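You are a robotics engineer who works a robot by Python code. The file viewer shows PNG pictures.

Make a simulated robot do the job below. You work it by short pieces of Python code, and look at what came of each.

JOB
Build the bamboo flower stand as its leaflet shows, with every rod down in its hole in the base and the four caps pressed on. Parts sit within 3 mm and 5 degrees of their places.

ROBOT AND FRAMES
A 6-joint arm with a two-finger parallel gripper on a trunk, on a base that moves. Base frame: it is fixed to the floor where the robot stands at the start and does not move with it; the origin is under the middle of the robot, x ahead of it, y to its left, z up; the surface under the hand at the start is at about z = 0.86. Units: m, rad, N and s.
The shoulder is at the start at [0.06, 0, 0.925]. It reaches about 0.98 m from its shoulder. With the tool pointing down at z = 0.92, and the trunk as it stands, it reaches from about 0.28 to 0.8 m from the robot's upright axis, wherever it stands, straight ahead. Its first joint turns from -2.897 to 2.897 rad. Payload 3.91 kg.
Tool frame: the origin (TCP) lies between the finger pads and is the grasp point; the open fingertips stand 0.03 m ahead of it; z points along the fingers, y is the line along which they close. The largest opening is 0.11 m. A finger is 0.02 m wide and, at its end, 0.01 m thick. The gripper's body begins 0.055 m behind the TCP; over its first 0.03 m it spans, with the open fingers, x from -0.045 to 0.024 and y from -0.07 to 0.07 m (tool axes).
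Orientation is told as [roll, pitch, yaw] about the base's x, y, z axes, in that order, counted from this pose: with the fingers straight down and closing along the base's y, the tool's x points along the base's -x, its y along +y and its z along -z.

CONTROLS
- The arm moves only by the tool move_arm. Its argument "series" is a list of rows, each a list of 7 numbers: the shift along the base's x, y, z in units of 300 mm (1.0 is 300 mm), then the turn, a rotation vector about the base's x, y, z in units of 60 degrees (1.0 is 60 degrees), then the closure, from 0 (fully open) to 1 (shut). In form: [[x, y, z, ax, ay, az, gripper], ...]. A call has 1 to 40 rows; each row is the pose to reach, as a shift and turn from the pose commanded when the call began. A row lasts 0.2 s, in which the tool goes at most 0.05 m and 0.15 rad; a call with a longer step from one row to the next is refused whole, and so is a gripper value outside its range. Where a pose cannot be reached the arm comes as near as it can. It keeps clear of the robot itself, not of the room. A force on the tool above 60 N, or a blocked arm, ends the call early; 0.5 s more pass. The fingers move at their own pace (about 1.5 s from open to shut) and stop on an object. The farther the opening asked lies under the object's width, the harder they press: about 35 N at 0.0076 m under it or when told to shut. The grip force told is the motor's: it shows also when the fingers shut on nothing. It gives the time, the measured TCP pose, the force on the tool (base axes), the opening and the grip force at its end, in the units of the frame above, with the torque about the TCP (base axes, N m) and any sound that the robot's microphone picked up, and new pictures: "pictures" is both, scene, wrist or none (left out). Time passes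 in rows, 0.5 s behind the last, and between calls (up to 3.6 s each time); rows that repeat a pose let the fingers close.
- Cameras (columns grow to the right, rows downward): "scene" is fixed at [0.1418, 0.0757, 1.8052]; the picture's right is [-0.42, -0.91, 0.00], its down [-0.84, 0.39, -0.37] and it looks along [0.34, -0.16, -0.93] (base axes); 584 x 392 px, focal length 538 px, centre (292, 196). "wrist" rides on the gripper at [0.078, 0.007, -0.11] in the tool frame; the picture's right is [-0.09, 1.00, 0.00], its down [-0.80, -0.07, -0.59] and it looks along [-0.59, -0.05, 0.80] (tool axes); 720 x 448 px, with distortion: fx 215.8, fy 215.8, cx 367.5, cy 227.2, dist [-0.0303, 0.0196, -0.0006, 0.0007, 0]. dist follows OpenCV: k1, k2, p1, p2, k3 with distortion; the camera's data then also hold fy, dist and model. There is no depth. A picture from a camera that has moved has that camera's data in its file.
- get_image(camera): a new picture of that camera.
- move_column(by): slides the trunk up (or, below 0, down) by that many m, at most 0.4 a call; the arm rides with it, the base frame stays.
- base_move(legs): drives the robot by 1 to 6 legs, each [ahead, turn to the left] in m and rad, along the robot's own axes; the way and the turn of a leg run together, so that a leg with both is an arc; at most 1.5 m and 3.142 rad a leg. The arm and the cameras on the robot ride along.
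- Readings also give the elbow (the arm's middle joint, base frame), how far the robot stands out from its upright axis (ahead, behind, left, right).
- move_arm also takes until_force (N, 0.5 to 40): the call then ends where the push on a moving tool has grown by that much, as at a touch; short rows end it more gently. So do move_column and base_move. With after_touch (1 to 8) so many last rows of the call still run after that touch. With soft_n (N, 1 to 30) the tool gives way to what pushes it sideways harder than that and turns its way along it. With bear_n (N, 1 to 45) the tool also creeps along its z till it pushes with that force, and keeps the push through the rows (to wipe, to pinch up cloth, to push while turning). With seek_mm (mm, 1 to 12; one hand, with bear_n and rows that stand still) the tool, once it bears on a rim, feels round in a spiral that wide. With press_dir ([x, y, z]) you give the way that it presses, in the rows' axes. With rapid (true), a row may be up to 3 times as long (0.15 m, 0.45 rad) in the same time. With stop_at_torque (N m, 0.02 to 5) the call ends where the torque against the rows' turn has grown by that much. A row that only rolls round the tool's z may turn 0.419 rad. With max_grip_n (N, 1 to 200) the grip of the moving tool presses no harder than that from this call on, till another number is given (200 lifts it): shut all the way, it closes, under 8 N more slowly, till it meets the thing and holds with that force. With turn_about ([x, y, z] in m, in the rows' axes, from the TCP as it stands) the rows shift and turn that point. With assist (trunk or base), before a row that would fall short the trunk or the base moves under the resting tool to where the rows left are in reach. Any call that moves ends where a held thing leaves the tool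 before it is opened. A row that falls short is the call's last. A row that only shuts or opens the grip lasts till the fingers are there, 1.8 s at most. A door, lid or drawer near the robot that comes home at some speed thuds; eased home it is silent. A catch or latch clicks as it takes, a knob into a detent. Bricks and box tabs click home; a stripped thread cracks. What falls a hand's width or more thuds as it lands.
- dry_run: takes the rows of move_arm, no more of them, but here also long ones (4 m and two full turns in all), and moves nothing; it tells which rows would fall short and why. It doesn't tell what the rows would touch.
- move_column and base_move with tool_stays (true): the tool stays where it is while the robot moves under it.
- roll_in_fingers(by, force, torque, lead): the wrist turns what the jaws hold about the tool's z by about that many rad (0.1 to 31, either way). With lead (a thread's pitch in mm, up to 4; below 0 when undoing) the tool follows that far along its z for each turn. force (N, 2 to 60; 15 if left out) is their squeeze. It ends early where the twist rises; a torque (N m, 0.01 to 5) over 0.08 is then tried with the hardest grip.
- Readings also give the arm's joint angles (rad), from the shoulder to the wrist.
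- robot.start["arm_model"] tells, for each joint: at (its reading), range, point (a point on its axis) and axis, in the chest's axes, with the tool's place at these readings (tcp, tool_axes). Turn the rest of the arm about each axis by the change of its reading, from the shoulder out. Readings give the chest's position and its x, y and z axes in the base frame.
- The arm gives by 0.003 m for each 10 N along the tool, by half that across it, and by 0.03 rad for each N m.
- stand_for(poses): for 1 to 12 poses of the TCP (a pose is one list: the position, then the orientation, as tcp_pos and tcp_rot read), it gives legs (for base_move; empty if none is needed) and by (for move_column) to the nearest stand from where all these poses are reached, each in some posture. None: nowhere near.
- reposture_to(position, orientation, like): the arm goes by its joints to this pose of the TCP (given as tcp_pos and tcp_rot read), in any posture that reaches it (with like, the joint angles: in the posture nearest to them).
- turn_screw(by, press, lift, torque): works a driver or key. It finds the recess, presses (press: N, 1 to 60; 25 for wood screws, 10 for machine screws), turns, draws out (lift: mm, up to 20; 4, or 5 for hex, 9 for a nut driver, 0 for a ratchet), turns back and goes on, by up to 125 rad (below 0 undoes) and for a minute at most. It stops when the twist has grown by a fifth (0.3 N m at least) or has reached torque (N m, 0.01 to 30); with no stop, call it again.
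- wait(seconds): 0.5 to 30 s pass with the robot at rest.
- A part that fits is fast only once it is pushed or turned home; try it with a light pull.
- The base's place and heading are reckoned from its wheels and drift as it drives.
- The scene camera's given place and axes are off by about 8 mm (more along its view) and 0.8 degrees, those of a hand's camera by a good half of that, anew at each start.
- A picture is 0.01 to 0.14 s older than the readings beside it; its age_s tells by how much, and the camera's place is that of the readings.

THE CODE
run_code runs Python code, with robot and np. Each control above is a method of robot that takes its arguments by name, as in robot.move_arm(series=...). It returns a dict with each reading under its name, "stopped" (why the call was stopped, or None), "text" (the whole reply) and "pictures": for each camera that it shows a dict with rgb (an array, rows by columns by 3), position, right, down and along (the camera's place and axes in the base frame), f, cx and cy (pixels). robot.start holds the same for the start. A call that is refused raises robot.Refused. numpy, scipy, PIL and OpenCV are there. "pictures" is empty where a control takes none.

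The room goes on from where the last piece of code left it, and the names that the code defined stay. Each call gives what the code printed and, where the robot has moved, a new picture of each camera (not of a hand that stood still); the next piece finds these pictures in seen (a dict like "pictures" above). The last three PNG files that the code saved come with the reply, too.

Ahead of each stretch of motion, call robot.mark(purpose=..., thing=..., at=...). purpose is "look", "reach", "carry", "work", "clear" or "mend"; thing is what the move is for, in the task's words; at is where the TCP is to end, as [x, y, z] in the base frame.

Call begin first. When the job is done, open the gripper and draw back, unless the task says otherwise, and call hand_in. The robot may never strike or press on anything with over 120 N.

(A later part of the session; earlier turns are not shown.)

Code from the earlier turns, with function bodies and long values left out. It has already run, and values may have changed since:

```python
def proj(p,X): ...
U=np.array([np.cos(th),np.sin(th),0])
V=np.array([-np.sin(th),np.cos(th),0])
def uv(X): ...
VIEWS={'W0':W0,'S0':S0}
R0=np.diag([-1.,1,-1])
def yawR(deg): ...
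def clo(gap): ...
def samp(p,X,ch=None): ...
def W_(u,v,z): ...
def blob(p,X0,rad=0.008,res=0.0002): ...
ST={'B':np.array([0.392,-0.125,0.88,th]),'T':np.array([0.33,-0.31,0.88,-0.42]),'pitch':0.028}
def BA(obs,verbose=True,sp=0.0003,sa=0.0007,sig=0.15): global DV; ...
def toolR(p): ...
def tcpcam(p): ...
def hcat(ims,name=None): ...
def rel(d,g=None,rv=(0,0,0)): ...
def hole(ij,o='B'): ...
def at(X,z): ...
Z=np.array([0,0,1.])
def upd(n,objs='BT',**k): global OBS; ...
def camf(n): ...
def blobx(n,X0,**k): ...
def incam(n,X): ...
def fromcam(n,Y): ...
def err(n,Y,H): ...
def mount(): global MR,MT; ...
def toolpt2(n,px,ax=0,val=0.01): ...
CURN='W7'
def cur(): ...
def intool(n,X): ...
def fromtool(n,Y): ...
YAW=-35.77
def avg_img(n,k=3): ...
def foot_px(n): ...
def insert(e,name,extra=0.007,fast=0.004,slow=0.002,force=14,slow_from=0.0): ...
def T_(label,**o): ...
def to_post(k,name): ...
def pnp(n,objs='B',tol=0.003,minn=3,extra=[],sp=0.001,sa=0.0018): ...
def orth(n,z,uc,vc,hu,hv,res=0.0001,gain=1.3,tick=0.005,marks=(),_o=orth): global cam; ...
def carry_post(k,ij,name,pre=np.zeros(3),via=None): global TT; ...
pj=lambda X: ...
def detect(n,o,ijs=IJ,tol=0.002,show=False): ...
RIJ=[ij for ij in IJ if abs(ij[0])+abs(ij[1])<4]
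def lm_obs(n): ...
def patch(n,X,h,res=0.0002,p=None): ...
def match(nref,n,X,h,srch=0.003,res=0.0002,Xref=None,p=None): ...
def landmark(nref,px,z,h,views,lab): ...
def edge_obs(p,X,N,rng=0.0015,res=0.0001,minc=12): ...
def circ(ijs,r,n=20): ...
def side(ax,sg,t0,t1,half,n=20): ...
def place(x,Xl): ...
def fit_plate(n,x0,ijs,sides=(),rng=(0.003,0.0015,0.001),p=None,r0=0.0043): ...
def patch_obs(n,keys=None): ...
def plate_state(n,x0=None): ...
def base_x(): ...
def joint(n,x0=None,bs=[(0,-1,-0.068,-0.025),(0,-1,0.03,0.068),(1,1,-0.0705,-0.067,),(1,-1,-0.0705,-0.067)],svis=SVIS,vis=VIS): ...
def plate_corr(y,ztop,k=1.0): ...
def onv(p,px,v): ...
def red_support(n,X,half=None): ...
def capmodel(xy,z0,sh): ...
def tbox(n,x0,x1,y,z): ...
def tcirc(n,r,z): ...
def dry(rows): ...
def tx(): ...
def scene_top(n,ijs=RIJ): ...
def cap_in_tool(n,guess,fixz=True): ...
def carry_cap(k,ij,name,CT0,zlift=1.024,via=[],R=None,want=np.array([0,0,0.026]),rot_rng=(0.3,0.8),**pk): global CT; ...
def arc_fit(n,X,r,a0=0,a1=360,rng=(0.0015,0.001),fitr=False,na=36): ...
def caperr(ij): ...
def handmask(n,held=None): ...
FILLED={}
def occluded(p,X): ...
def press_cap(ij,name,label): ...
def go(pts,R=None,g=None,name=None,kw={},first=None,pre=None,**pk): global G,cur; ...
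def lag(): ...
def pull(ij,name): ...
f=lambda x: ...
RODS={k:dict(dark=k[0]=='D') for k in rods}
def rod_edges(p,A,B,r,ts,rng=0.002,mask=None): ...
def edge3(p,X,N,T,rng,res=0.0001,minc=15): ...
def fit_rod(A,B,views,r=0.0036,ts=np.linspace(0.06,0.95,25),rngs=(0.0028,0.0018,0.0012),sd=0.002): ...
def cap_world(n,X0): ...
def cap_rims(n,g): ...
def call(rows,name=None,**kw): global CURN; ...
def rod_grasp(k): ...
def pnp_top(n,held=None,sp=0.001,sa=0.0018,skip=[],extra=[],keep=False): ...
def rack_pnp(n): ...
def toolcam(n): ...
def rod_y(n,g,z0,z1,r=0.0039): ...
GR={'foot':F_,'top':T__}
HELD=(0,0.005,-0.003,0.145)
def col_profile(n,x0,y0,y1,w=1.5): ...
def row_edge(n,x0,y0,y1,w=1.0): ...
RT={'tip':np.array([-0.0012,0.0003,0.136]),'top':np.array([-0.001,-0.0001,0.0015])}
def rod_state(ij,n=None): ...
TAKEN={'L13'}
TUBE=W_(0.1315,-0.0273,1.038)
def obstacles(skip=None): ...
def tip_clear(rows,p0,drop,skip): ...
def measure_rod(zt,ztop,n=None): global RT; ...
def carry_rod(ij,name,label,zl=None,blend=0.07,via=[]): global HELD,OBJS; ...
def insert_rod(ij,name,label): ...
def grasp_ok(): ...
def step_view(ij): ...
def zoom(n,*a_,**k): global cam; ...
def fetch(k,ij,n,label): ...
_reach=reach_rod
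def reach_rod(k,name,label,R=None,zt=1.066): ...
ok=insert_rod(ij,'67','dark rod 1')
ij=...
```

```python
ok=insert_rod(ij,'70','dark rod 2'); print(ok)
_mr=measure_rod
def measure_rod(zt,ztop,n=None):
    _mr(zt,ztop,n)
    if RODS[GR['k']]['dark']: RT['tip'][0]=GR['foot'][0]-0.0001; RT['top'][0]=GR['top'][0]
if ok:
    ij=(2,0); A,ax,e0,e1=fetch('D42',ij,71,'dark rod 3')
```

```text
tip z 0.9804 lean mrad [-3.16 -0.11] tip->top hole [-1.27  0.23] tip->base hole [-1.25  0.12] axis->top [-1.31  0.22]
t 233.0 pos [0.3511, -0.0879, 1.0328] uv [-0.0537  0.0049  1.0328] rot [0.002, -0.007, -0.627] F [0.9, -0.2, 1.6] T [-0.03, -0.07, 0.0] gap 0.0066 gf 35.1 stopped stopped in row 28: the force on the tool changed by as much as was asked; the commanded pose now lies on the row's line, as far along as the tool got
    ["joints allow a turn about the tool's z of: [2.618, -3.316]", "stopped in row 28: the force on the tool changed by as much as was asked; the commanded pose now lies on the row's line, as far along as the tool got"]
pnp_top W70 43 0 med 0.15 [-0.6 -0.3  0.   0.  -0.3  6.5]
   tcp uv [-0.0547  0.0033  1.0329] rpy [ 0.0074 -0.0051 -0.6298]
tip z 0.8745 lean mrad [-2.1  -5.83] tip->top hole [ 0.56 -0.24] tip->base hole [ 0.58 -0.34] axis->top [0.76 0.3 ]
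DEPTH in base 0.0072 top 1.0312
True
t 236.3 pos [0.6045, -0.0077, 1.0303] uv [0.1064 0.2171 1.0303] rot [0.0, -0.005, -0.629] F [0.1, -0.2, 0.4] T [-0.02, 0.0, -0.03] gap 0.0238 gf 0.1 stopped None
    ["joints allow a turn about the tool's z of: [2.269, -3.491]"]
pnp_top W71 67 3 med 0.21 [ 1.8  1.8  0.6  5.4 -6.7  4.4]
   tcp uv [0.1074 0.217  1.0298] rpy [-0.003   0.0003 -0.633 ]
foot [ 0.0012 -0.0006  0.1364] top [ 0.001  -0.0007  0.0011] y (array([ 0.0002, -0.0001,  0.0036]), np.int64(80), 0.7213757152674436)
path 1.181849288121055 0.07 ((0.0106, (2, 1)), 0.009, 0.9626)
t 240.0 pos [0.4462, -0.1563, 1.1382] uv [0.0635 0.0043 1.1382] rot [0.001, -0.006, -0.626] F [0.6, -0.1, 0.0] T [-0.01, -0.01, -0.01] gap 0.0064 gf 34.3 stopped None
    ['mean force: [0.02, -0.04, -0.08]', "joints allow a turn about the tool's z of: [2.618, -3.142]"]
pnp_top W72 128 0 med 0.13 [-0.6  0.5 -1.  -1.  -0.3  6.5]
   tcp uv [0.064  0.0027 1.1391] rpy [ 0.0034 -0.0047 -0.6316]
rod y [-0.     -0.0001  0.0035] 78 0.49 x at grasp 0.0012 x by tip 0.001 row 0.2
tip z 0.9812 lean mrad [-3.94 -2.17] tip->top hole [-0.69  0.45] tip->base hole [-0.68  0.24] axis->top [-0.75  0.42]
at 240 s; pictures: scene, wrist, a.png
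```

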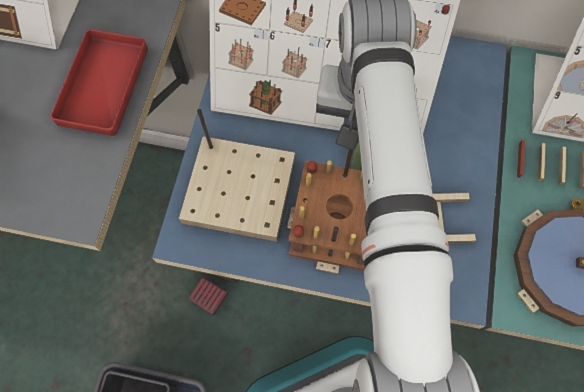

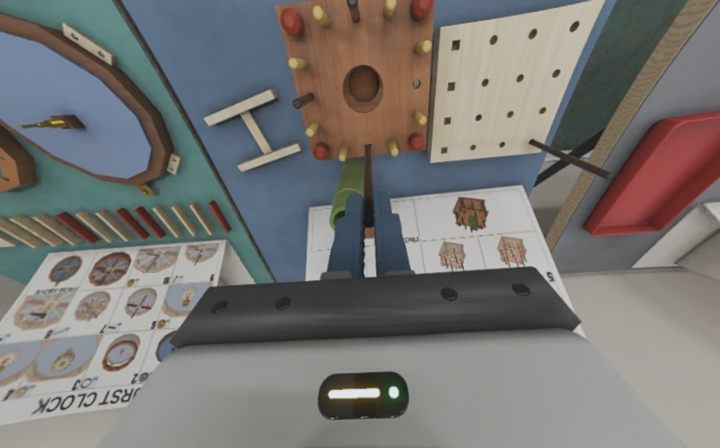

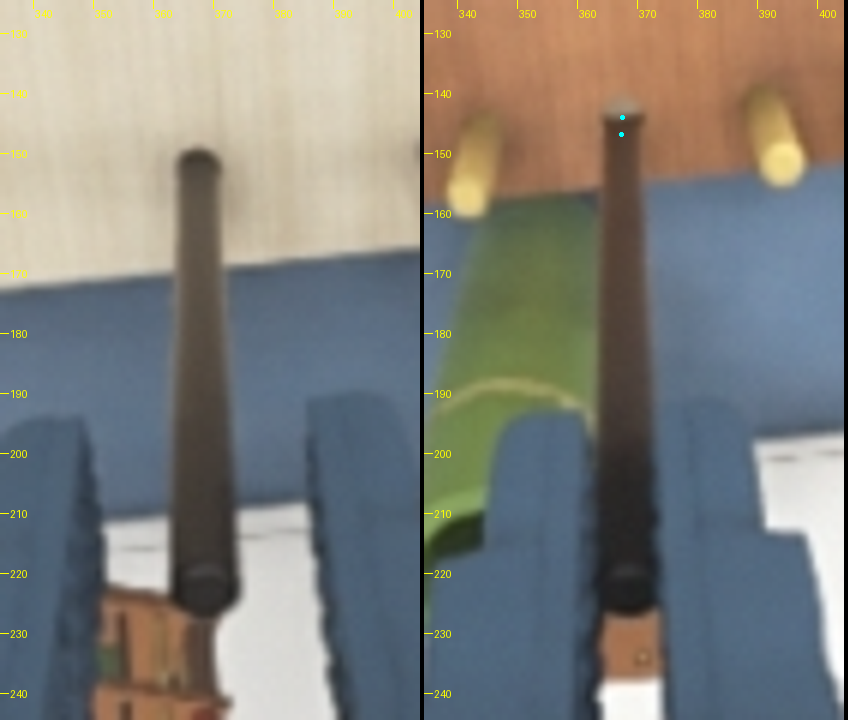

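```python
avg_img('W72',2)
def both_plates(n):
    """camera by the rack's holes, then the top plate's own pose"""
    keep=DV[n].copy(); DV[n]=np.zeros(6); ex=lm_obs(n); p=camf(n)
    for k in TAKEN:
        X0=RODS[k]['foot']; q=proj(p,X0)[0]
        if 20<q[0]<700 and 16<q[1]<260:
            X,d,c=blob(p,X0); 
            if np.linalg.norm(X-X0)<0.003 and 0.008<d<0.0105: ex.append((X0,proj(p,X)[0]))
    pnp(n,'',extra=ex); 
    x=fit_plate(n,tx(),[ij for ij in RIJ if ij not in FILLED and ij!=(2,0)],[(1,1,-0.068,0.068),(1,-1,-0.068,0.068),(0,1,-0.068,0.068)],rng=(0.002,0.0012))
    DV[n]=keep; return x
x=both_plates('W72'); print(tx())
for s_ in ['S71','S72']:
    xs=fit_plate(s_,tx(),[(0,2)],[(1,1,-0.068,0.068),(0,-1,-0.02,0.068),(0,1,0.0,0.068)],rng=(0.002,0.002),r0=0.0041)
```

```text
pnp W72 15 rms 0.09 [ 0.7  0.9  0.2  1.3 -1.3  1. ]
plate W72 uv [0.0053 0.004  0.9711] rpy [-0.0079  0.0044 -0.6188] r 0.0044 half 0.0721 n 72 med 0.124
[ 0.3983 -0.1227  0.9719  0.      0.     -0.6227]
plate S71 uv [0.0029 0.0038 0.9726] rpy [-0.0022 -0.0476 -0.6128] r 0.1182 half 0.0723 n 18 med 0.134
plate S72 uv [0.0054 0.0038 0.9707] rpy [-0.0041  0.0109 -0.6169] r 0.0043 half 0.0724 n 62 med 0.10400000000000001
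at 240 s; pictures: none, as the robot has not moved
```

```python
ST['T'][:2]=W_(0.0053,0.0039,0)[:2]; ST['T'][3]=-0.6185; pnp_top(CURN,HELD)
ok=insert_rod(ij,'73','dark rod 3'); print(ok)
def lm_obs2(n):
    ex=lm_obs(n); p=camf(n); m=handmask(n)
    for k in TAKEN:
        X0=RODS[k]['foot']; q=proj(p,X0)[0]
        if 20<q[0]<700 and 16<q[1]<260 and m[int(q[1])-8:int(q[1])+9,int(q[0])-8:int(q[0])+9].sum()==0:
            X,d,c=blob(p,X0); ring=samp(p,X+0.0075*np.array([[np.cos(a),np.sin(a),0] for a in np.linspace(0,6.28,16)]))
            if np.linalg.norm(X-X0)<0.003 and 0.008<d<0.0105 and ring[:,2].min()>0.75*np.median(ring[:,2]): ex.append((X0,proj(p,X)[0]))
    return ex
def rack_pnp(n):
    DV[n]=np.zeros(6); pnp(n,'',extra=lm_obs2(n))
if ok:
    ij=(0,2); A,ax,e0,e1=fetch('D41',ij,74,'dark rod 4')
```

```text
pnp_top W72 129 0 med 0.14 [ 0.   0.7 -1.  -1.3  0.2  2.6]
tip z 0.9814 lean mrad [-4.11 -0.11] tip->top hole [-0.68  0.48] tip->base hole [-0.99 -0.03] axis->top [-0.74  0.47]
t 246.3 pos [0.4461, -0.1561, 1.0319] uv [0.0633 0.0044 1.0319] rot [0.0, -0.005, -0.629] F [0.8, -0.3, 1.2] T [-0.01, -0.04, -0.02] gap 0.0064 gf 35.3 stopped stopped in row 29: the force on the tool changed by as much as was asked; the commanded pose now lies on the row's line, as far along as the tool got
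    ["joints allow a turn about the tool's z of: [2.618, -3.142]", "stopped in row 29: the force on the tool changed by as much as was asked; the commanded pose now lies on the row's line, as far along as the tool got"]
pnp_top W73 111 0 med 0.23 [ 0.6  0.8  0.1 -1.1  0.8  1.1]
   tcp uv [0.0631 0.0038 1.0319] rpy [ 0.0003 -0.0067 -0.6278]
tip z 0.8741 lean mrad [-5.86  0.91] tip->top hole [0.28 0.17] tip->base hole [-0.02 -0.34] axis->top [0.83 0.08]
DEPTH in base 0.0076 top 1.0308
True
t 249.5 pos [0.6311, 0.029, 1.0298] uv [0.1068 0.2624 1.0298] rot [-0.004, 0.0, -0.623] F [-0.5, -0.4, 0.6] T [0.01, 0.01, -0.05] gap 0.0244 gf 0.0 stopped None
    ["joints allow a turn about the tool's z of: [2.269, -3.665]"]
pnp W74 11 rms 0.15 [ 0.4 -1.   1.1 -0.1 -0.1  0.9]
   tcp uv [0.1061 0.2617 1.029 ] rpy [-0.0035 -0.0005 -0.6205]
foot [-0.0001  0.0009  0.1356] top [-0.0006  0.0009  0.0003] y (array([0.0006, 0.0012, 0.0036]), np.int64(80), 0.3713706898878343)
path 1.1810076415987565 0.07 ((0.0195, (1, 2)), 0.009, 0.9763)
t 253.5 pos [0.4328, -0.0735, 1.1391] uv [0.0046 0.064  1.1391] rot [-0.002, -0.001, -0.619] F [0.6, 0.1, -0.8] T [0.0, -0.02, 0.01] gap 0.0066 gf 35.5 stopped None
    ['mean force: [-0.11, -0.03, -0.42]', "joints allow a turn about the tool's z of: [2.443, -3.316]"]
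pnp_top W75 106 0 med 0.11 [ 0.9 -0.2 -0.4  0.6 -0.6  0.4]
   tcp uv [0.0057 0.0634 1.1397] rpy [-0.0021 -0.0005 -0.6206]
rod y [-0.0002 -0.0003  0.0035] 80 0.5 x at grasp -0.0001 x by tip -0.0007 row 0.58
tip z 0.9827 lean mrad [2.6  3.01] tip->top hole [-0.62 -0.93] tip->base hole [-0.62 -1.14] axis->top [-0.57 -0.88]
at 254 s; pictures: scene, wrist, a.png
```

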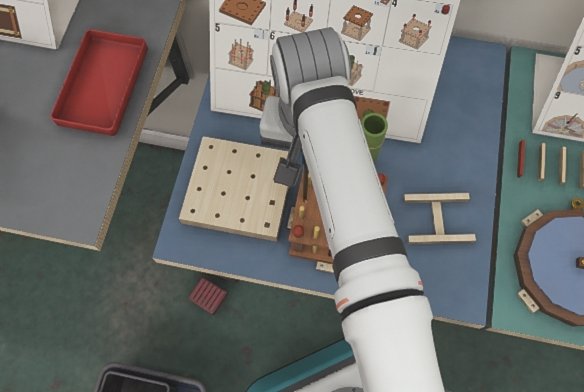

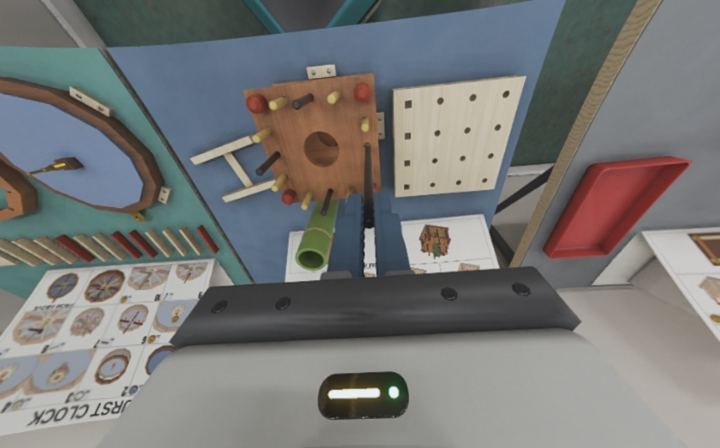

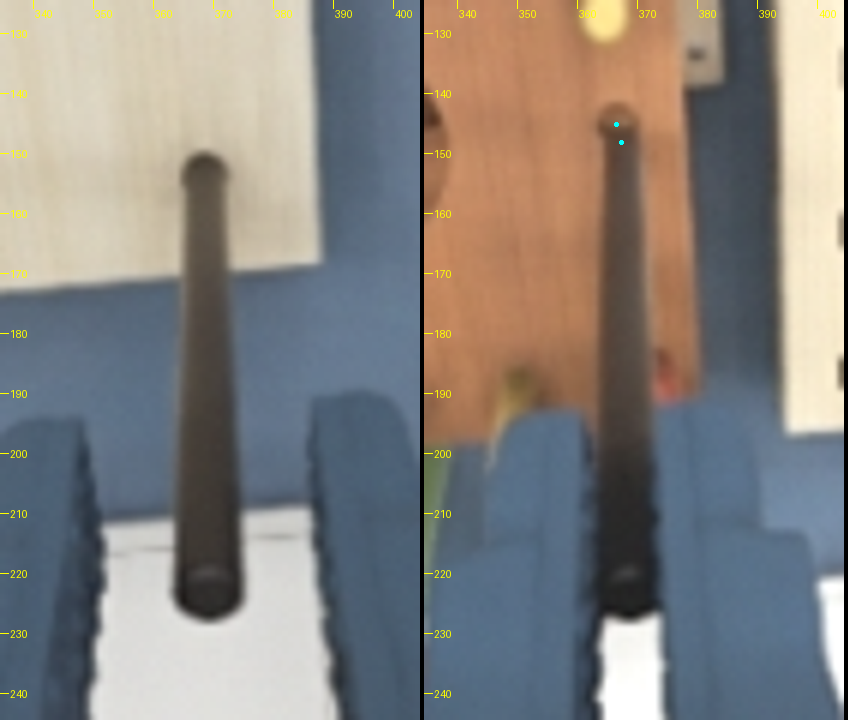

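```python
ok=insert_rod(ij,'76','dark rod 4'); print(ok)
# tube's top rim and ring
def tube_rim(n,X,r,a0=0,a1=360): return arc_fit(n,X,r,a0,a1,rng=(0.002,0.001),fitr=True,na=48)
for z in (1.036,1.038,1.040):
    print(z,[(n,uv(X)[0,:2],round(r_,4)) for n in ['W0','W57','W60','W75','S17'] for X,r_ in [tube_rim(n,at(TUBE,z),0.0172)]])
A_,B_,r_,m=fit_rod(at(TUBE,0.8665),at(TUBE,1.038),['W0','W14','W11','W57','W60','W15','S17'],r=0.0212); print(uv(A_),uv(B_),r_,m)
hcat([zoom('W14',(0,170,270,385),4,None,gain=1.2),zoom('S17',(345,105,395,185),10,None,gain=1.2)],'a.png')
```

```text
tip z 0.9827 lean mrad [2.6  3.01] tip->top hole [-0.62 -0.93] tip->base hole [-0.62 -1.14] axis->top [-0.57 -0.88]
t 259.8 pos [0.4325, -0.0752, 1.0313] uv [0.0053 0.0624 1.0313] rot [0.0, -0.003, -0.619] F [0.2, -0.5, 1.5] T [-0.04, 0.0, 0.01] gap 0.0066 gf 34.7 stopped stopped in row 29: the force on the tool changed by as much as was asked; the commanded pose now lies on the row's line, as far along as the tool got
    ["joints allow a turn about the tool's z of: [2.443, -3.316]", "stopped in row 29: the force on the tool changed by as much as was asked; the commanded pose now lies on the row's line, as far along as the tool got"]
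pnp_top W76 89 0 med 0.16 [ 0.1  0.6  1.5  2.1 -3.6 -0.3]
   tcp uv [0.0052 0.0623 1.0312] rpy [-0.004   0.0005 -0.6226]
tip z 0.8742 lean mrad [3.57 4.94] tip->top hole [0.02 0.5 ] tip->base hole [0.01 0.29] axis->top [-0.32  0.05]
DEPTH in base 0.0075 top 1.0309
True
1.036 [('W0', array([ 0.1341, -0.0274]), np.float64(0.0173)), ('W57', array([ 0.133 , -0.0286]), np.float64(0.0173)), ('W60', array([ 0.1335, -0.0287]), np.float64(0.0173)), ('W75', array([ 0.1338, -0.0285]), np.float64(0.0171)), ('S17', array([ 0.1326, -0.0274]), np.float64(0.0171))]
1.038 [('W0', array([ 0.1318, -0.0277]), np.float64(0.0171)), ('W57', array([ 0.1314, -0.0279]), np.float64(0.0171)), ('W60', array([ 0.1317, -0.0277]), np.float64(0.0171)), ('W75', array([ 0.1318, -0.0275]), np.float64(0.017)), ('S17', array([ 0.1314, -0.0273]), np.float64(0.0171))]
1.04 [('W0', array([ 0.1295, -0.028 ]), np.float64(0.017)), ('W57', array([ 0.1299, -0.0272]), np.float64(0.0169)), ('W60', array([ 0.1299, -0.0267]), np.float64(0.017)), ('W75', array([ 0.1299, -0.0266]), np.float64(0.0168)), ('S17', array([ 0.1303, -0.0272]), np.float64(0.017))]
Traceback (most recent call last):
  File "code89", line 7, in <module>
    A_,B_,r_,m=fit_rod(at(TUBE,0.8665),at(TUBE,1.038),['W0','W14','W11','W57','W60','W15','S17'],r=0.0212); print(uv(A_),uv(B_),r_,m)
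               ~~~~~~~^^^^^^^^^^^^^^^^^^^^^^^^^^^^^^^^^^^^^^^^^^^^^^^^^^^^^^^^^^^^^^^^^^^^^^^^^^^^^^^^^^^^
  File "code61", line 23, in fit_rod
    M={n:(handmask(n,(0,0.009,0.0,0.1)) if n[0]=='W' else None) for n in views}
          ~~~~~~~~^^^^^^^^^^^^^^^^^^^^^
  File "code55", line 3, in handmask
    p=VIEWS[n]; m=np.zeros(p['rgb'].shape[:2],np.uint8); g=p['gap']/2
                                                           ~^^^^^^^
KeyError: 'gap'
at 260 s; pictures: scene, wrist
```

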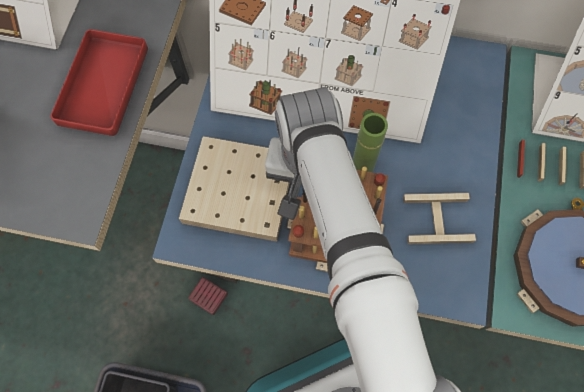

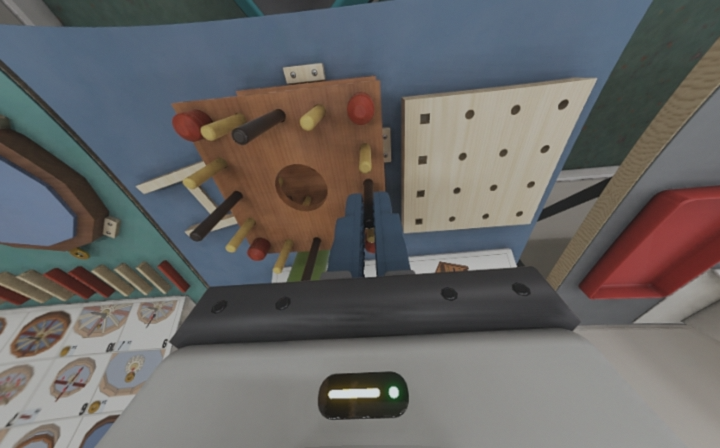

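```python
VIEWS['W0']['gap']=0.11
TUBE=W_(0.1316,-0.0276,1.0382)
A_,B_,r_,m=fit_rod(at(TUBE,0.8665),at(TUBE,1.038),['W0','W14','W11','W57','W60','W15','S17'],r=0.0212); print(uv(A_),uv(B_),r_,m)
def ring(z,r): return [np.array([at(TUBE,z)+r*(np.cos(t)*U+np.sin(t)*V) for t in np.linspace(0,6.283,60)])]
hcat([zoom('W14',(0,170,270,385),4,None,gain=1.2,lines=ring(0.99,0.0213)+ring(0.8665,0.0213)+ring(1.0382,0.0213)),zoom('S17',(345,105,395,185),10,None,gain=1.2,lines=ring(0.99,0.0213)+ring(0.8665,0.0213))],'a.png')
zoom('W31',(150,50,330,240),5,'b.png',gain=1.5)
```

```text
[[ 0.1317 -0.0271  0.8665]] [[ 0.1315 -0.0276  1.038 ]] 0.02176336945851164 0.21319160629052453
at 260 s; pictures: a.png, b.png
```

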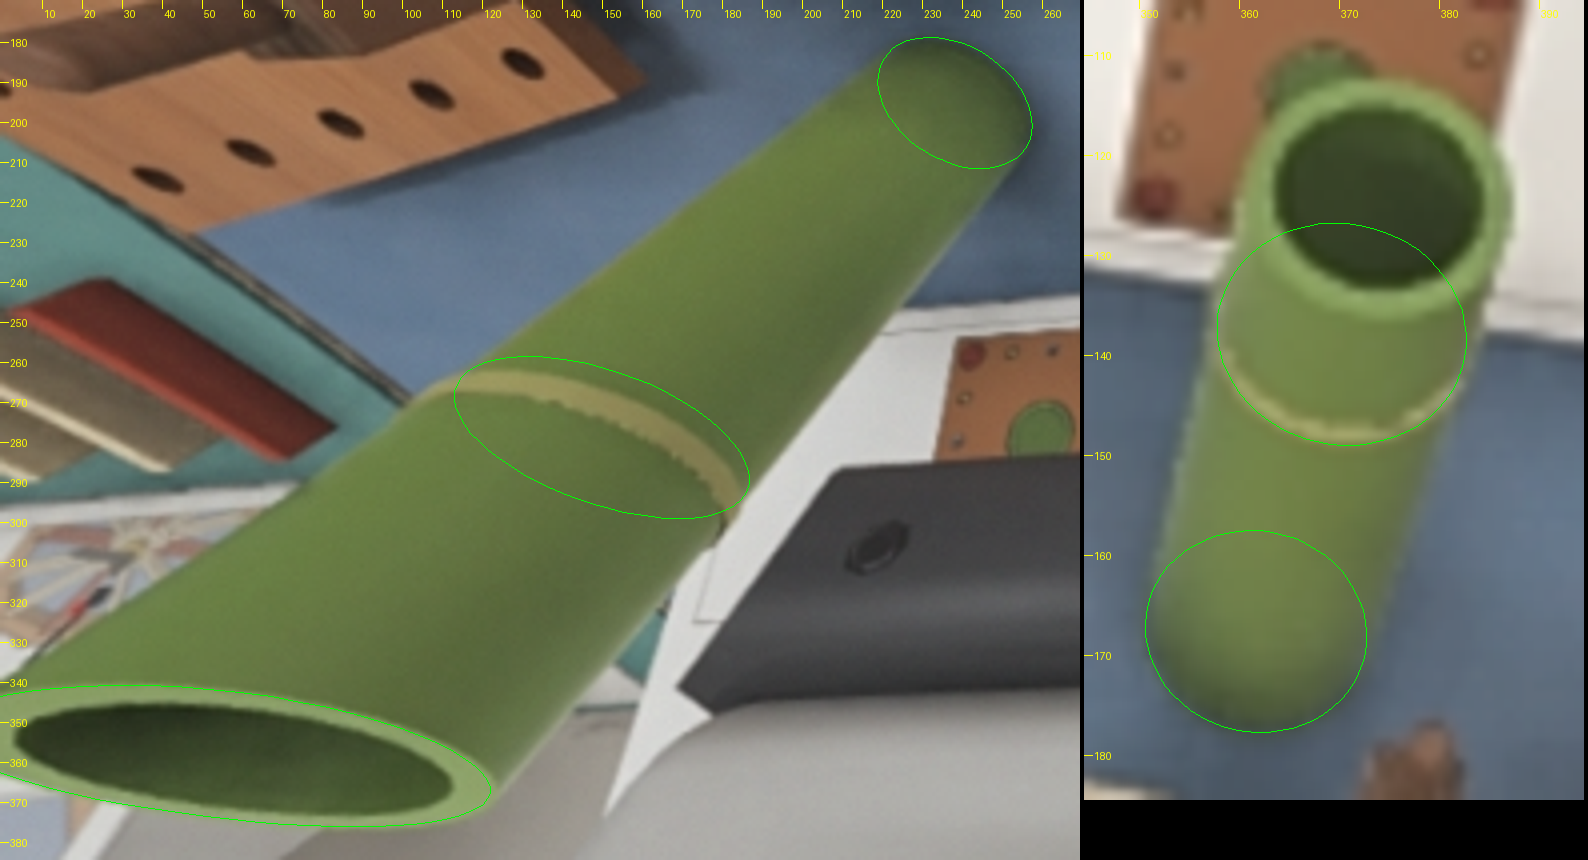

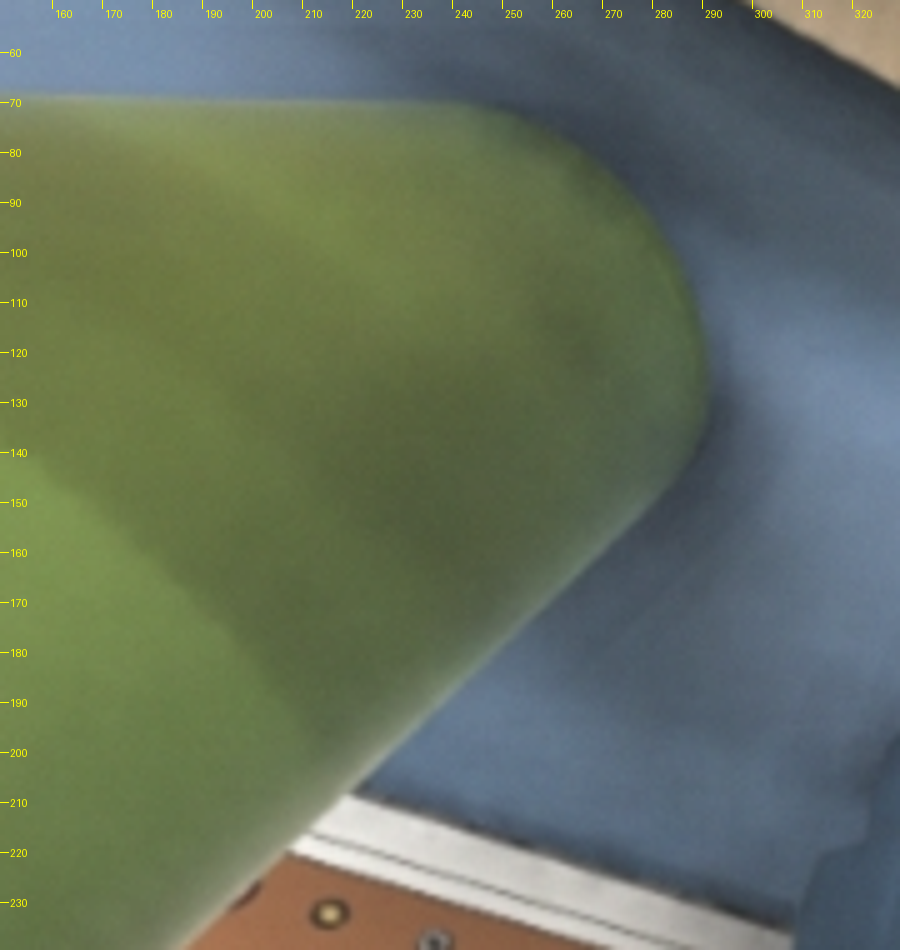

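```python
OBJS='R'; HELD=None
p0=cur()[0]; T=at(TUBE,1.033)
dry([rel(at(TUBE,1.215)-p0),rel(at(ST['T'],1.215)-p0)])
robot.mark(purpose='reach',thing='green tube',at=list(T))
r=go([at(p0,1.088),at(T,1.088),T],yawR(YAW),clo(0.062),name='77',first=clo(0.017),hold=1,blend=0.022,rot_rng=(0.2,0.7),g_rng=(0.18,0.55))
print(intool(CURN,TUBE),intool(CURN,at(TUBE,0.8665)))
zoom(CURN,(290,90,450,285),5,'a.png',gain=1.2,lines=ring(0.8665,0.0215)+ring(1.0382,0.0215))
```

```text
dry: every row is in reach
t 262.3 pos [0.4823, -0.2207, 1.0317] uv [ 0.1302 -0.0273  1.0317] rot [0.002, -0.003, -0.626] F [0.2, -0.5, -0.2] T [-0.05, 0.03, 0.05] gap 0.0622 gf 0.1 stopped None
    ["joints allow a turn about the tool's z of: [2.793, -3.142]"]
pnp W77 6 rms 0.12 [ 0.6  0.4  1.6  0.8 -0.3  0.5]
   tcp uv [ 0.1309 -0.0277  1.0311] rpy [ 0.0034  0.0002 -0.6248]
[-0.0007  0.0001 -0.0071] [-0.0007 -0.0005  0.1646]
at 262 s; pictures: scene, wrist, a.png
```

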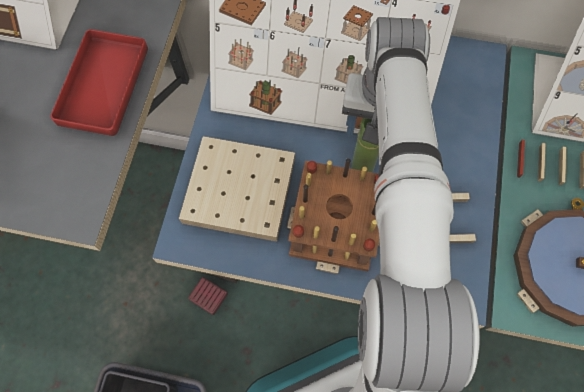

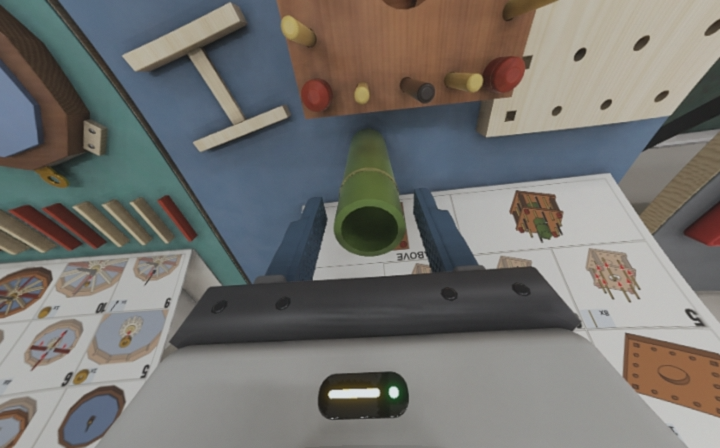

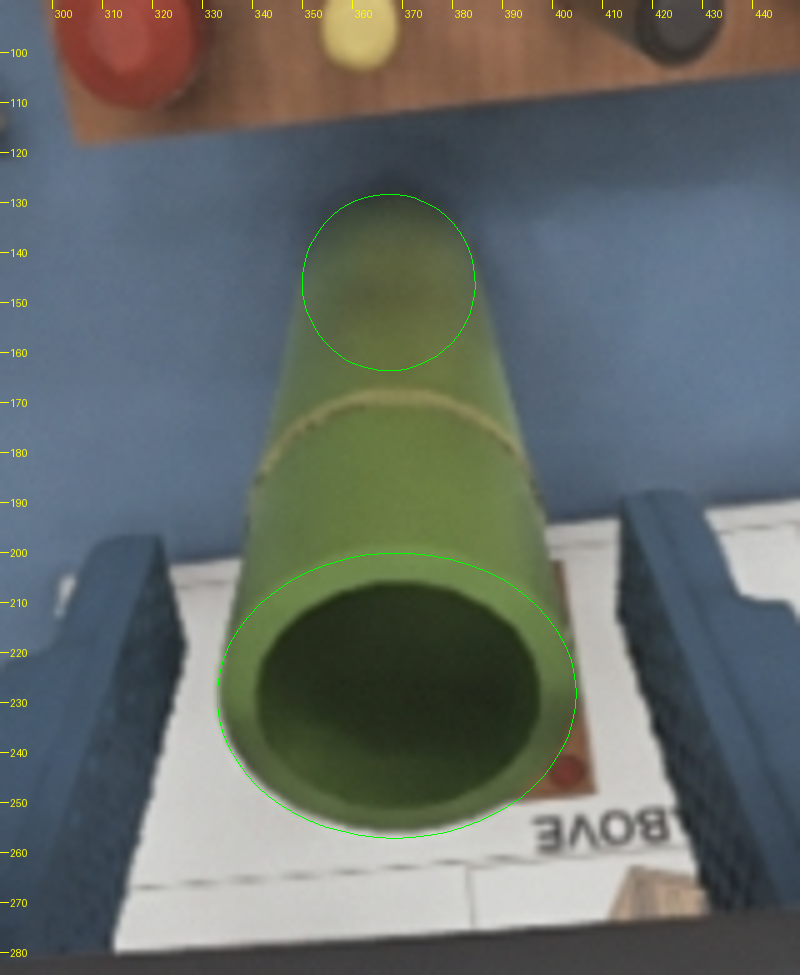

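```python
avg_img('S77',4)
TB=intool(CURN,at(TUBE,0.8665)); TTOP=intool(CURN,TUBE); P,Rc=cur(); M=Rc.as_matrix()@R0
T=at(ST['T'],0.972+0.010)-M@TB
OBJS='R'
robot.mark(purpose='carry',thing='green tube',at=list(T))
r=go([at(P,1.214),at(T,1.214),T],None,name='78',first=1,hold=2,blend=0.03,step=0.035)
avg_img('W78',3)
zoom(CURN,(290,90,450,285),5,'a.png',gain=1.2)
```

```text
t 266.1 pos [0.3985, -0.1223, 1.1482] uv [0.0049 0.0043 1.1482] rot [0.002, -0.005, -0.626] F [0.0, -0.6, -0.7] T [0.0, -0.01, -0.01] gap 0.0426 gf 34.5 stopped None
    ['mean force: [-0.41, -0.12, -0.86]', "joints allow a turn about the tool's z of: [2.618, -3.142]"]
pnp W78 16 rms 0.08 [ 0.4  0.1  0.8  1.2 -1.7  0.1]
   tcp uv [0.0051 0.0041 1.1469] rpy [ 0.0021 -0.0023 -0.6263]
at 266 s; pictures: scene, wrist, a.png
```

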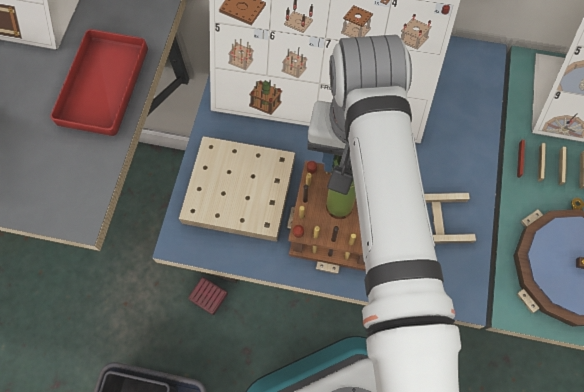

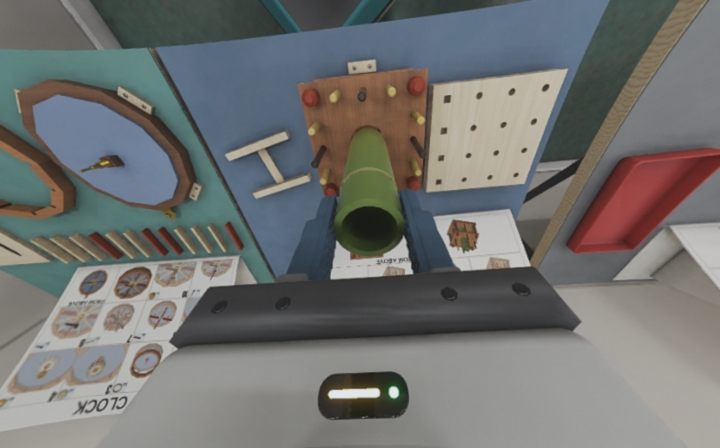

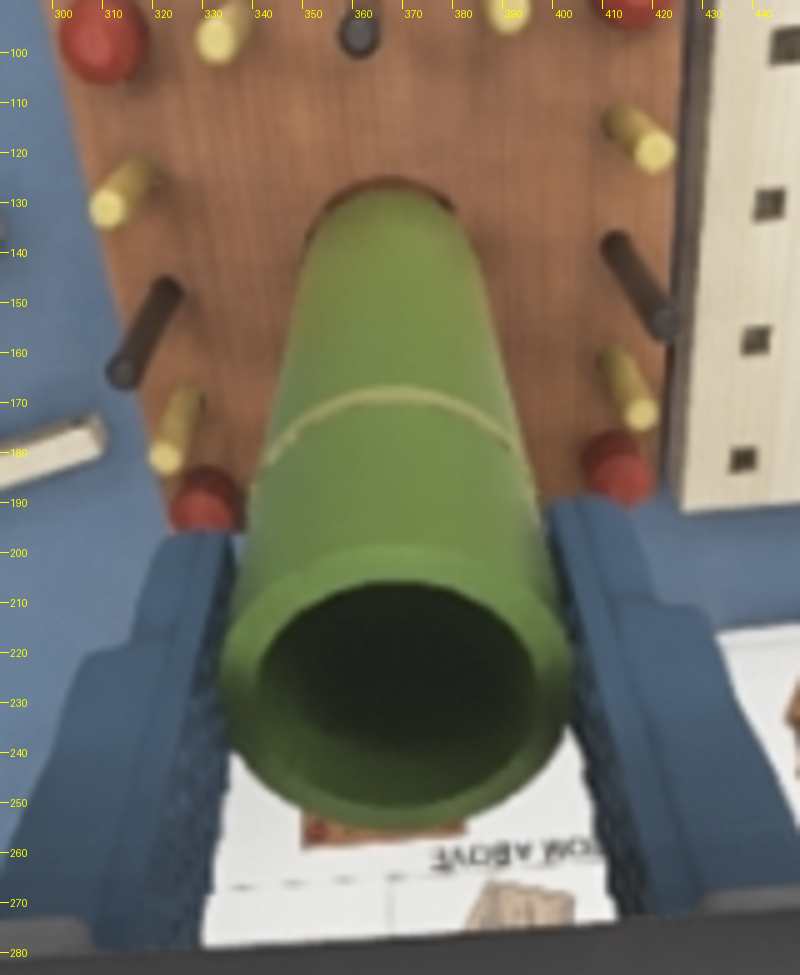

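```python
n=CURN
Xb=fromtool(n,TB); Xt=fromtool(n,TTOP); print('by grasp',uv(Xb),uv(Xt))
Xt2,r_=arc_fit(n,Xt,0.0171,0,360,fitr=True,na=48); print('top rim',uv(Xt2),r_)
Xb2,r_=arc_fit(n,Xb+0.001*Z,0.0215,115,245,rng=(0.0012,0.0008)); print('bottom rim',uv(Xb2))
Xb1,r_=arc_fit('W77',at(TUBE,0.8675),0.0215,115,245,rng=(0.0015,0.001)); print('bottom rim at grasp',uv(Xb1),intool('W77',Xb1),intool(n,Xb2))
y_,cnt,med=rod_y(n,(TTOP[0],0,TB[0],0),0.035,0.155,r=0.0215); print(y_,cnt,med)
Xh,r_=arc_fit(n,ST['T'][:3],0.0222,130,230,rng=(0.001,0.0007)); print('hole',uv(Xh),uv(ST['T'][:3]))
x=fit_plate(n,tx(),[],[(1,1,-0.045,0.02),(1,-1,-0.045,0.0),(0,-1,-0.068,0.068)],rng=(0.0015,0.001)) if False else None
xs=fit_plate('S77',tx(),[(0,0)],[(1,1,-0.068,0.068),(0,1,-0.02,0.068)],rng=(0.002,0.002),r0=0.0222)
hcat([orth(n,0.9719,0.0053,0.0039,0.03,0.03,marks=[(0.0053,0.0039,0.0222)],gain=1.6),orth(n,Xb2[2],0.0053,0.0039,0.03,0.03,marks=[(*uv(Xb2)[0,:2],0.0215)],gain=1.6)],'a.png')
```

```text
by grasp [[0.0062 0.0039 0.9823]] [[0.0058 0.0042 1.154 ]]
top rim [[0.0048 0.0042 1.154 ]] 0.016973683818580967
bottom rim [[0.005  0.0045 0.9833]]
bottom rim at grasp [[ 0.1307 -0.0278  0.8675]] [ 0.0001 -0.0007  0.1636] [0.0005 0.     0.1636]
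[0.     0.     0.0231] 76 0.4752104805889042
hole [[0.0049 0.0041 0.9719]] [[0.0053 0.0039 0.9719]]
plate S77 uv [0.0056 0.004  0.971 ] rpy [-0.0025  0.0047 -0.6177] r 0.0224 half 0.0722 n 58 med 0.094
at 266 s; pictures: a.png
```

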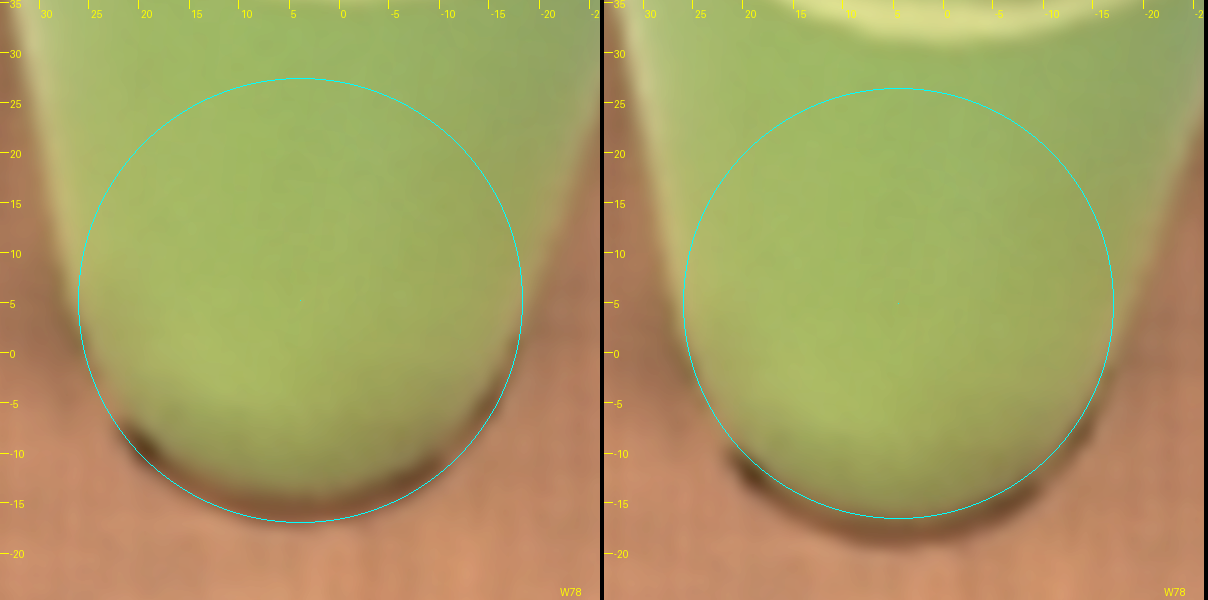

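```python
e0=-0.0002*U-0.0004*V; d=Xb[2]-0.8737; h=Xb[2]-0.972
robot.mark(purpose='work',thing='green tube down through the top plate into the recess',at=list(cur()[0]+e0-d*Z))
zs=[];z=0
while z<d+0.0055:
    z+= 0.002 if z==0 else 0.003 if z<h+0.002 else 0.005 if z<d-0.015 else 0.0025; zs.append(z)
r=call([rel(e0-z*Z) for z in zs],'79',until_force=7)
Xb=fromtool(CURN,TB); print('tube bottom',uv(Xb),'depth in base',ST['B'][2]-Xb[2])
Xt2,r_=arc_fit(CURN,fromtool(CURN,TTOP),0.0171,0,360,fitr=True,na=48); print('top rim',uv(Xt2),r_,intool(CURN,Xt2))
zoom(CURN,(230,30,520,290),4,'a.png',gain=1.2)
```

```text
t 272.5 pos [0.3985, -0.1223, 1.0402] uv [0.0049 0.0043 1.0402] rot [0.002, -0.005, -0.626] F [1.4, -0.4, 1.0] T [-0.02, -0.04, -0.01] gap 0.0426 gf 35.2 stopped stopped in row 29: the force on the tool changed by as much as was asked; the commanded pose now lies on the row's line, as far along as the tool got
    ["joints allow a turn about the tool's z of: [2.618, -3.142]", "stopped in row 29: the force on the tool changed by as much as was asked; the commanded pose now lies on the row's line, as far along as the tool got"]
pnp W79 13 rms 0.1 [ 0.3  0.7  2.3  1.5 -2.8  0.4]
   tcp uv [0.005  0.0039 1.0406] rpy [ 0.0008 -0.0012 -0.6256]
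tube bottom [[0.0059 0.0035 0.876 ]] depth in base 0.005686208348787303
top rim [[0.0047 0.004  1.0477]] 0.016950848666893406 [ 0.0003  0.0001 -0.0071]
at 272 s; pictures: scene, wrist, a.png
```

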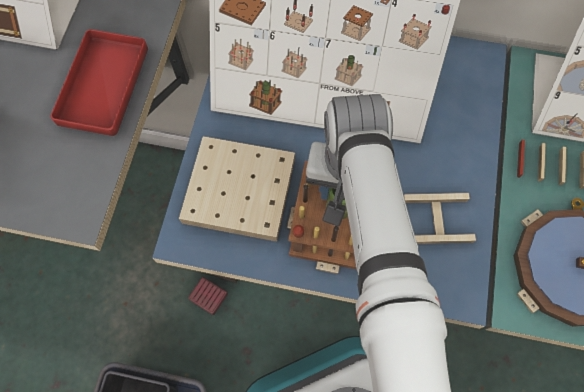

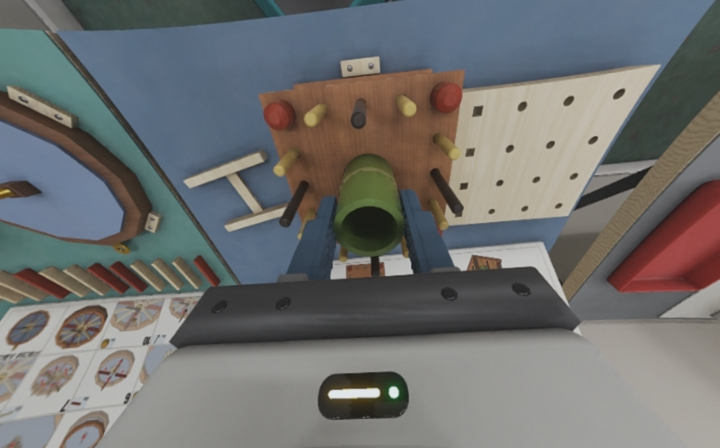

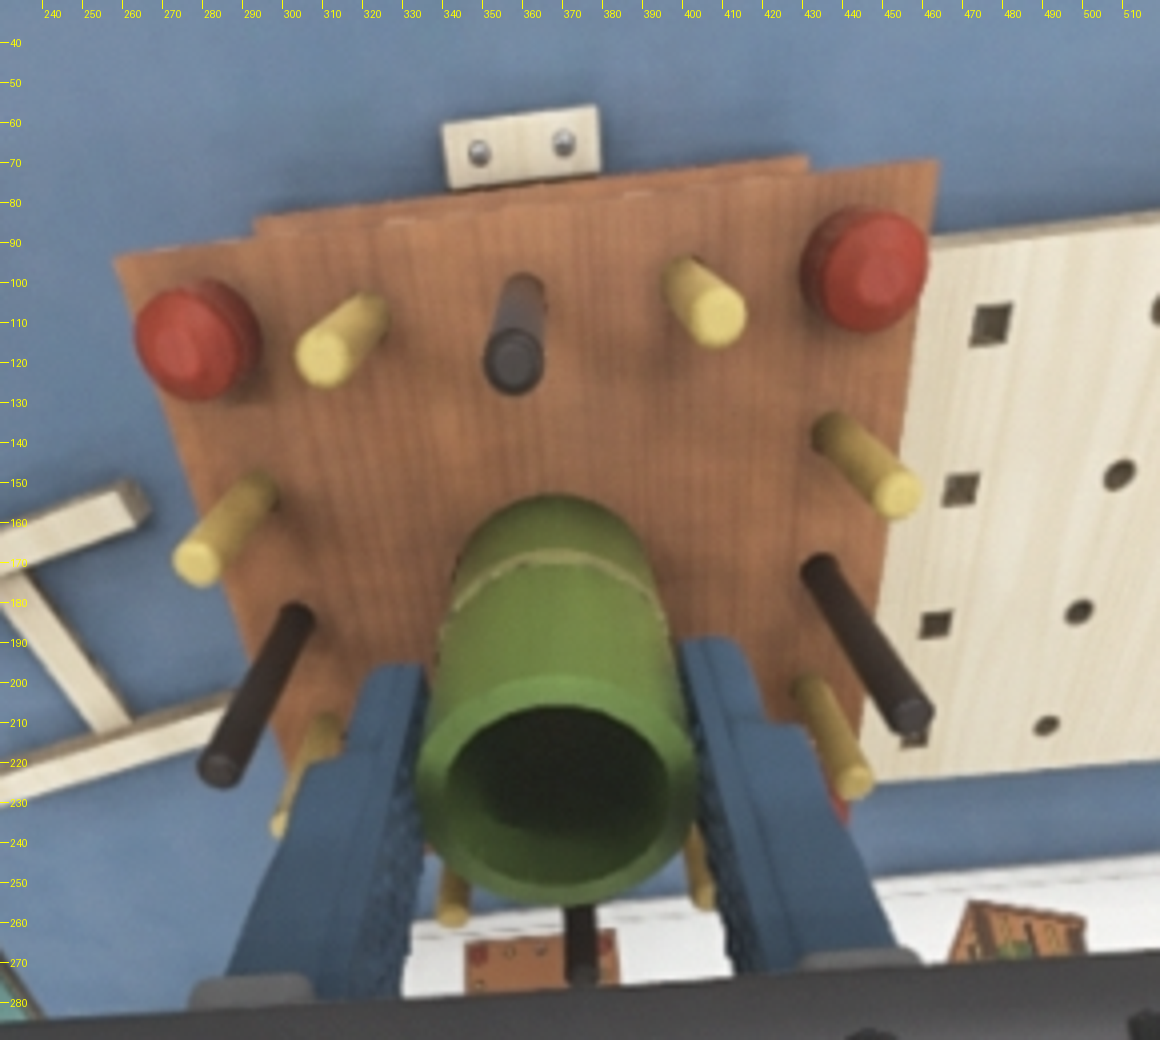

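```python
p0=cur()[0]; T=W_(-0.06,0.19,1.11)
robot.mark(purpose='clear',thing='finished flower stand',at=list(T))
r=go([at(p0,1.115),T],None,0.0,name='80',first=clo(0.056),hold=2,blend=0.025,g_rng=(0.3,0.8))
avg_img('W80',4); avg_img('S80',5)
zoom('W80',(120,90,340,290),6,'a.png',gain=1.3)
zoom('S80',(280,140,400,280),8,'b.png',gain=1.2)
```

```text
t 275.2 pos [0.4532, 0.0656, 1.1091] uv [-0.0594  0.1892  1.1091] rot [0.007, -0.007, -0.627] F [0.0, 0.5, -0.2] T [-0.02, -0.01, 0.02] gap 0.1095 gf 0.1 stopped None
    ['mean force: [-0.13, 0.33, 0.64]', "joints allow a turn about the tool's z of: [2.094, -3.665]"]
pnp W80 16 rms 0.1 [ 0.7 -0.6  0.2  0.2 -1.9 -1. ]
   tcp uv [-0.0604  0.1895  1.1085] rpy [ 0.0062 -0.0067 -0.6265]
at 275 s; pictures: scene, wrist, a.png, b.png
```

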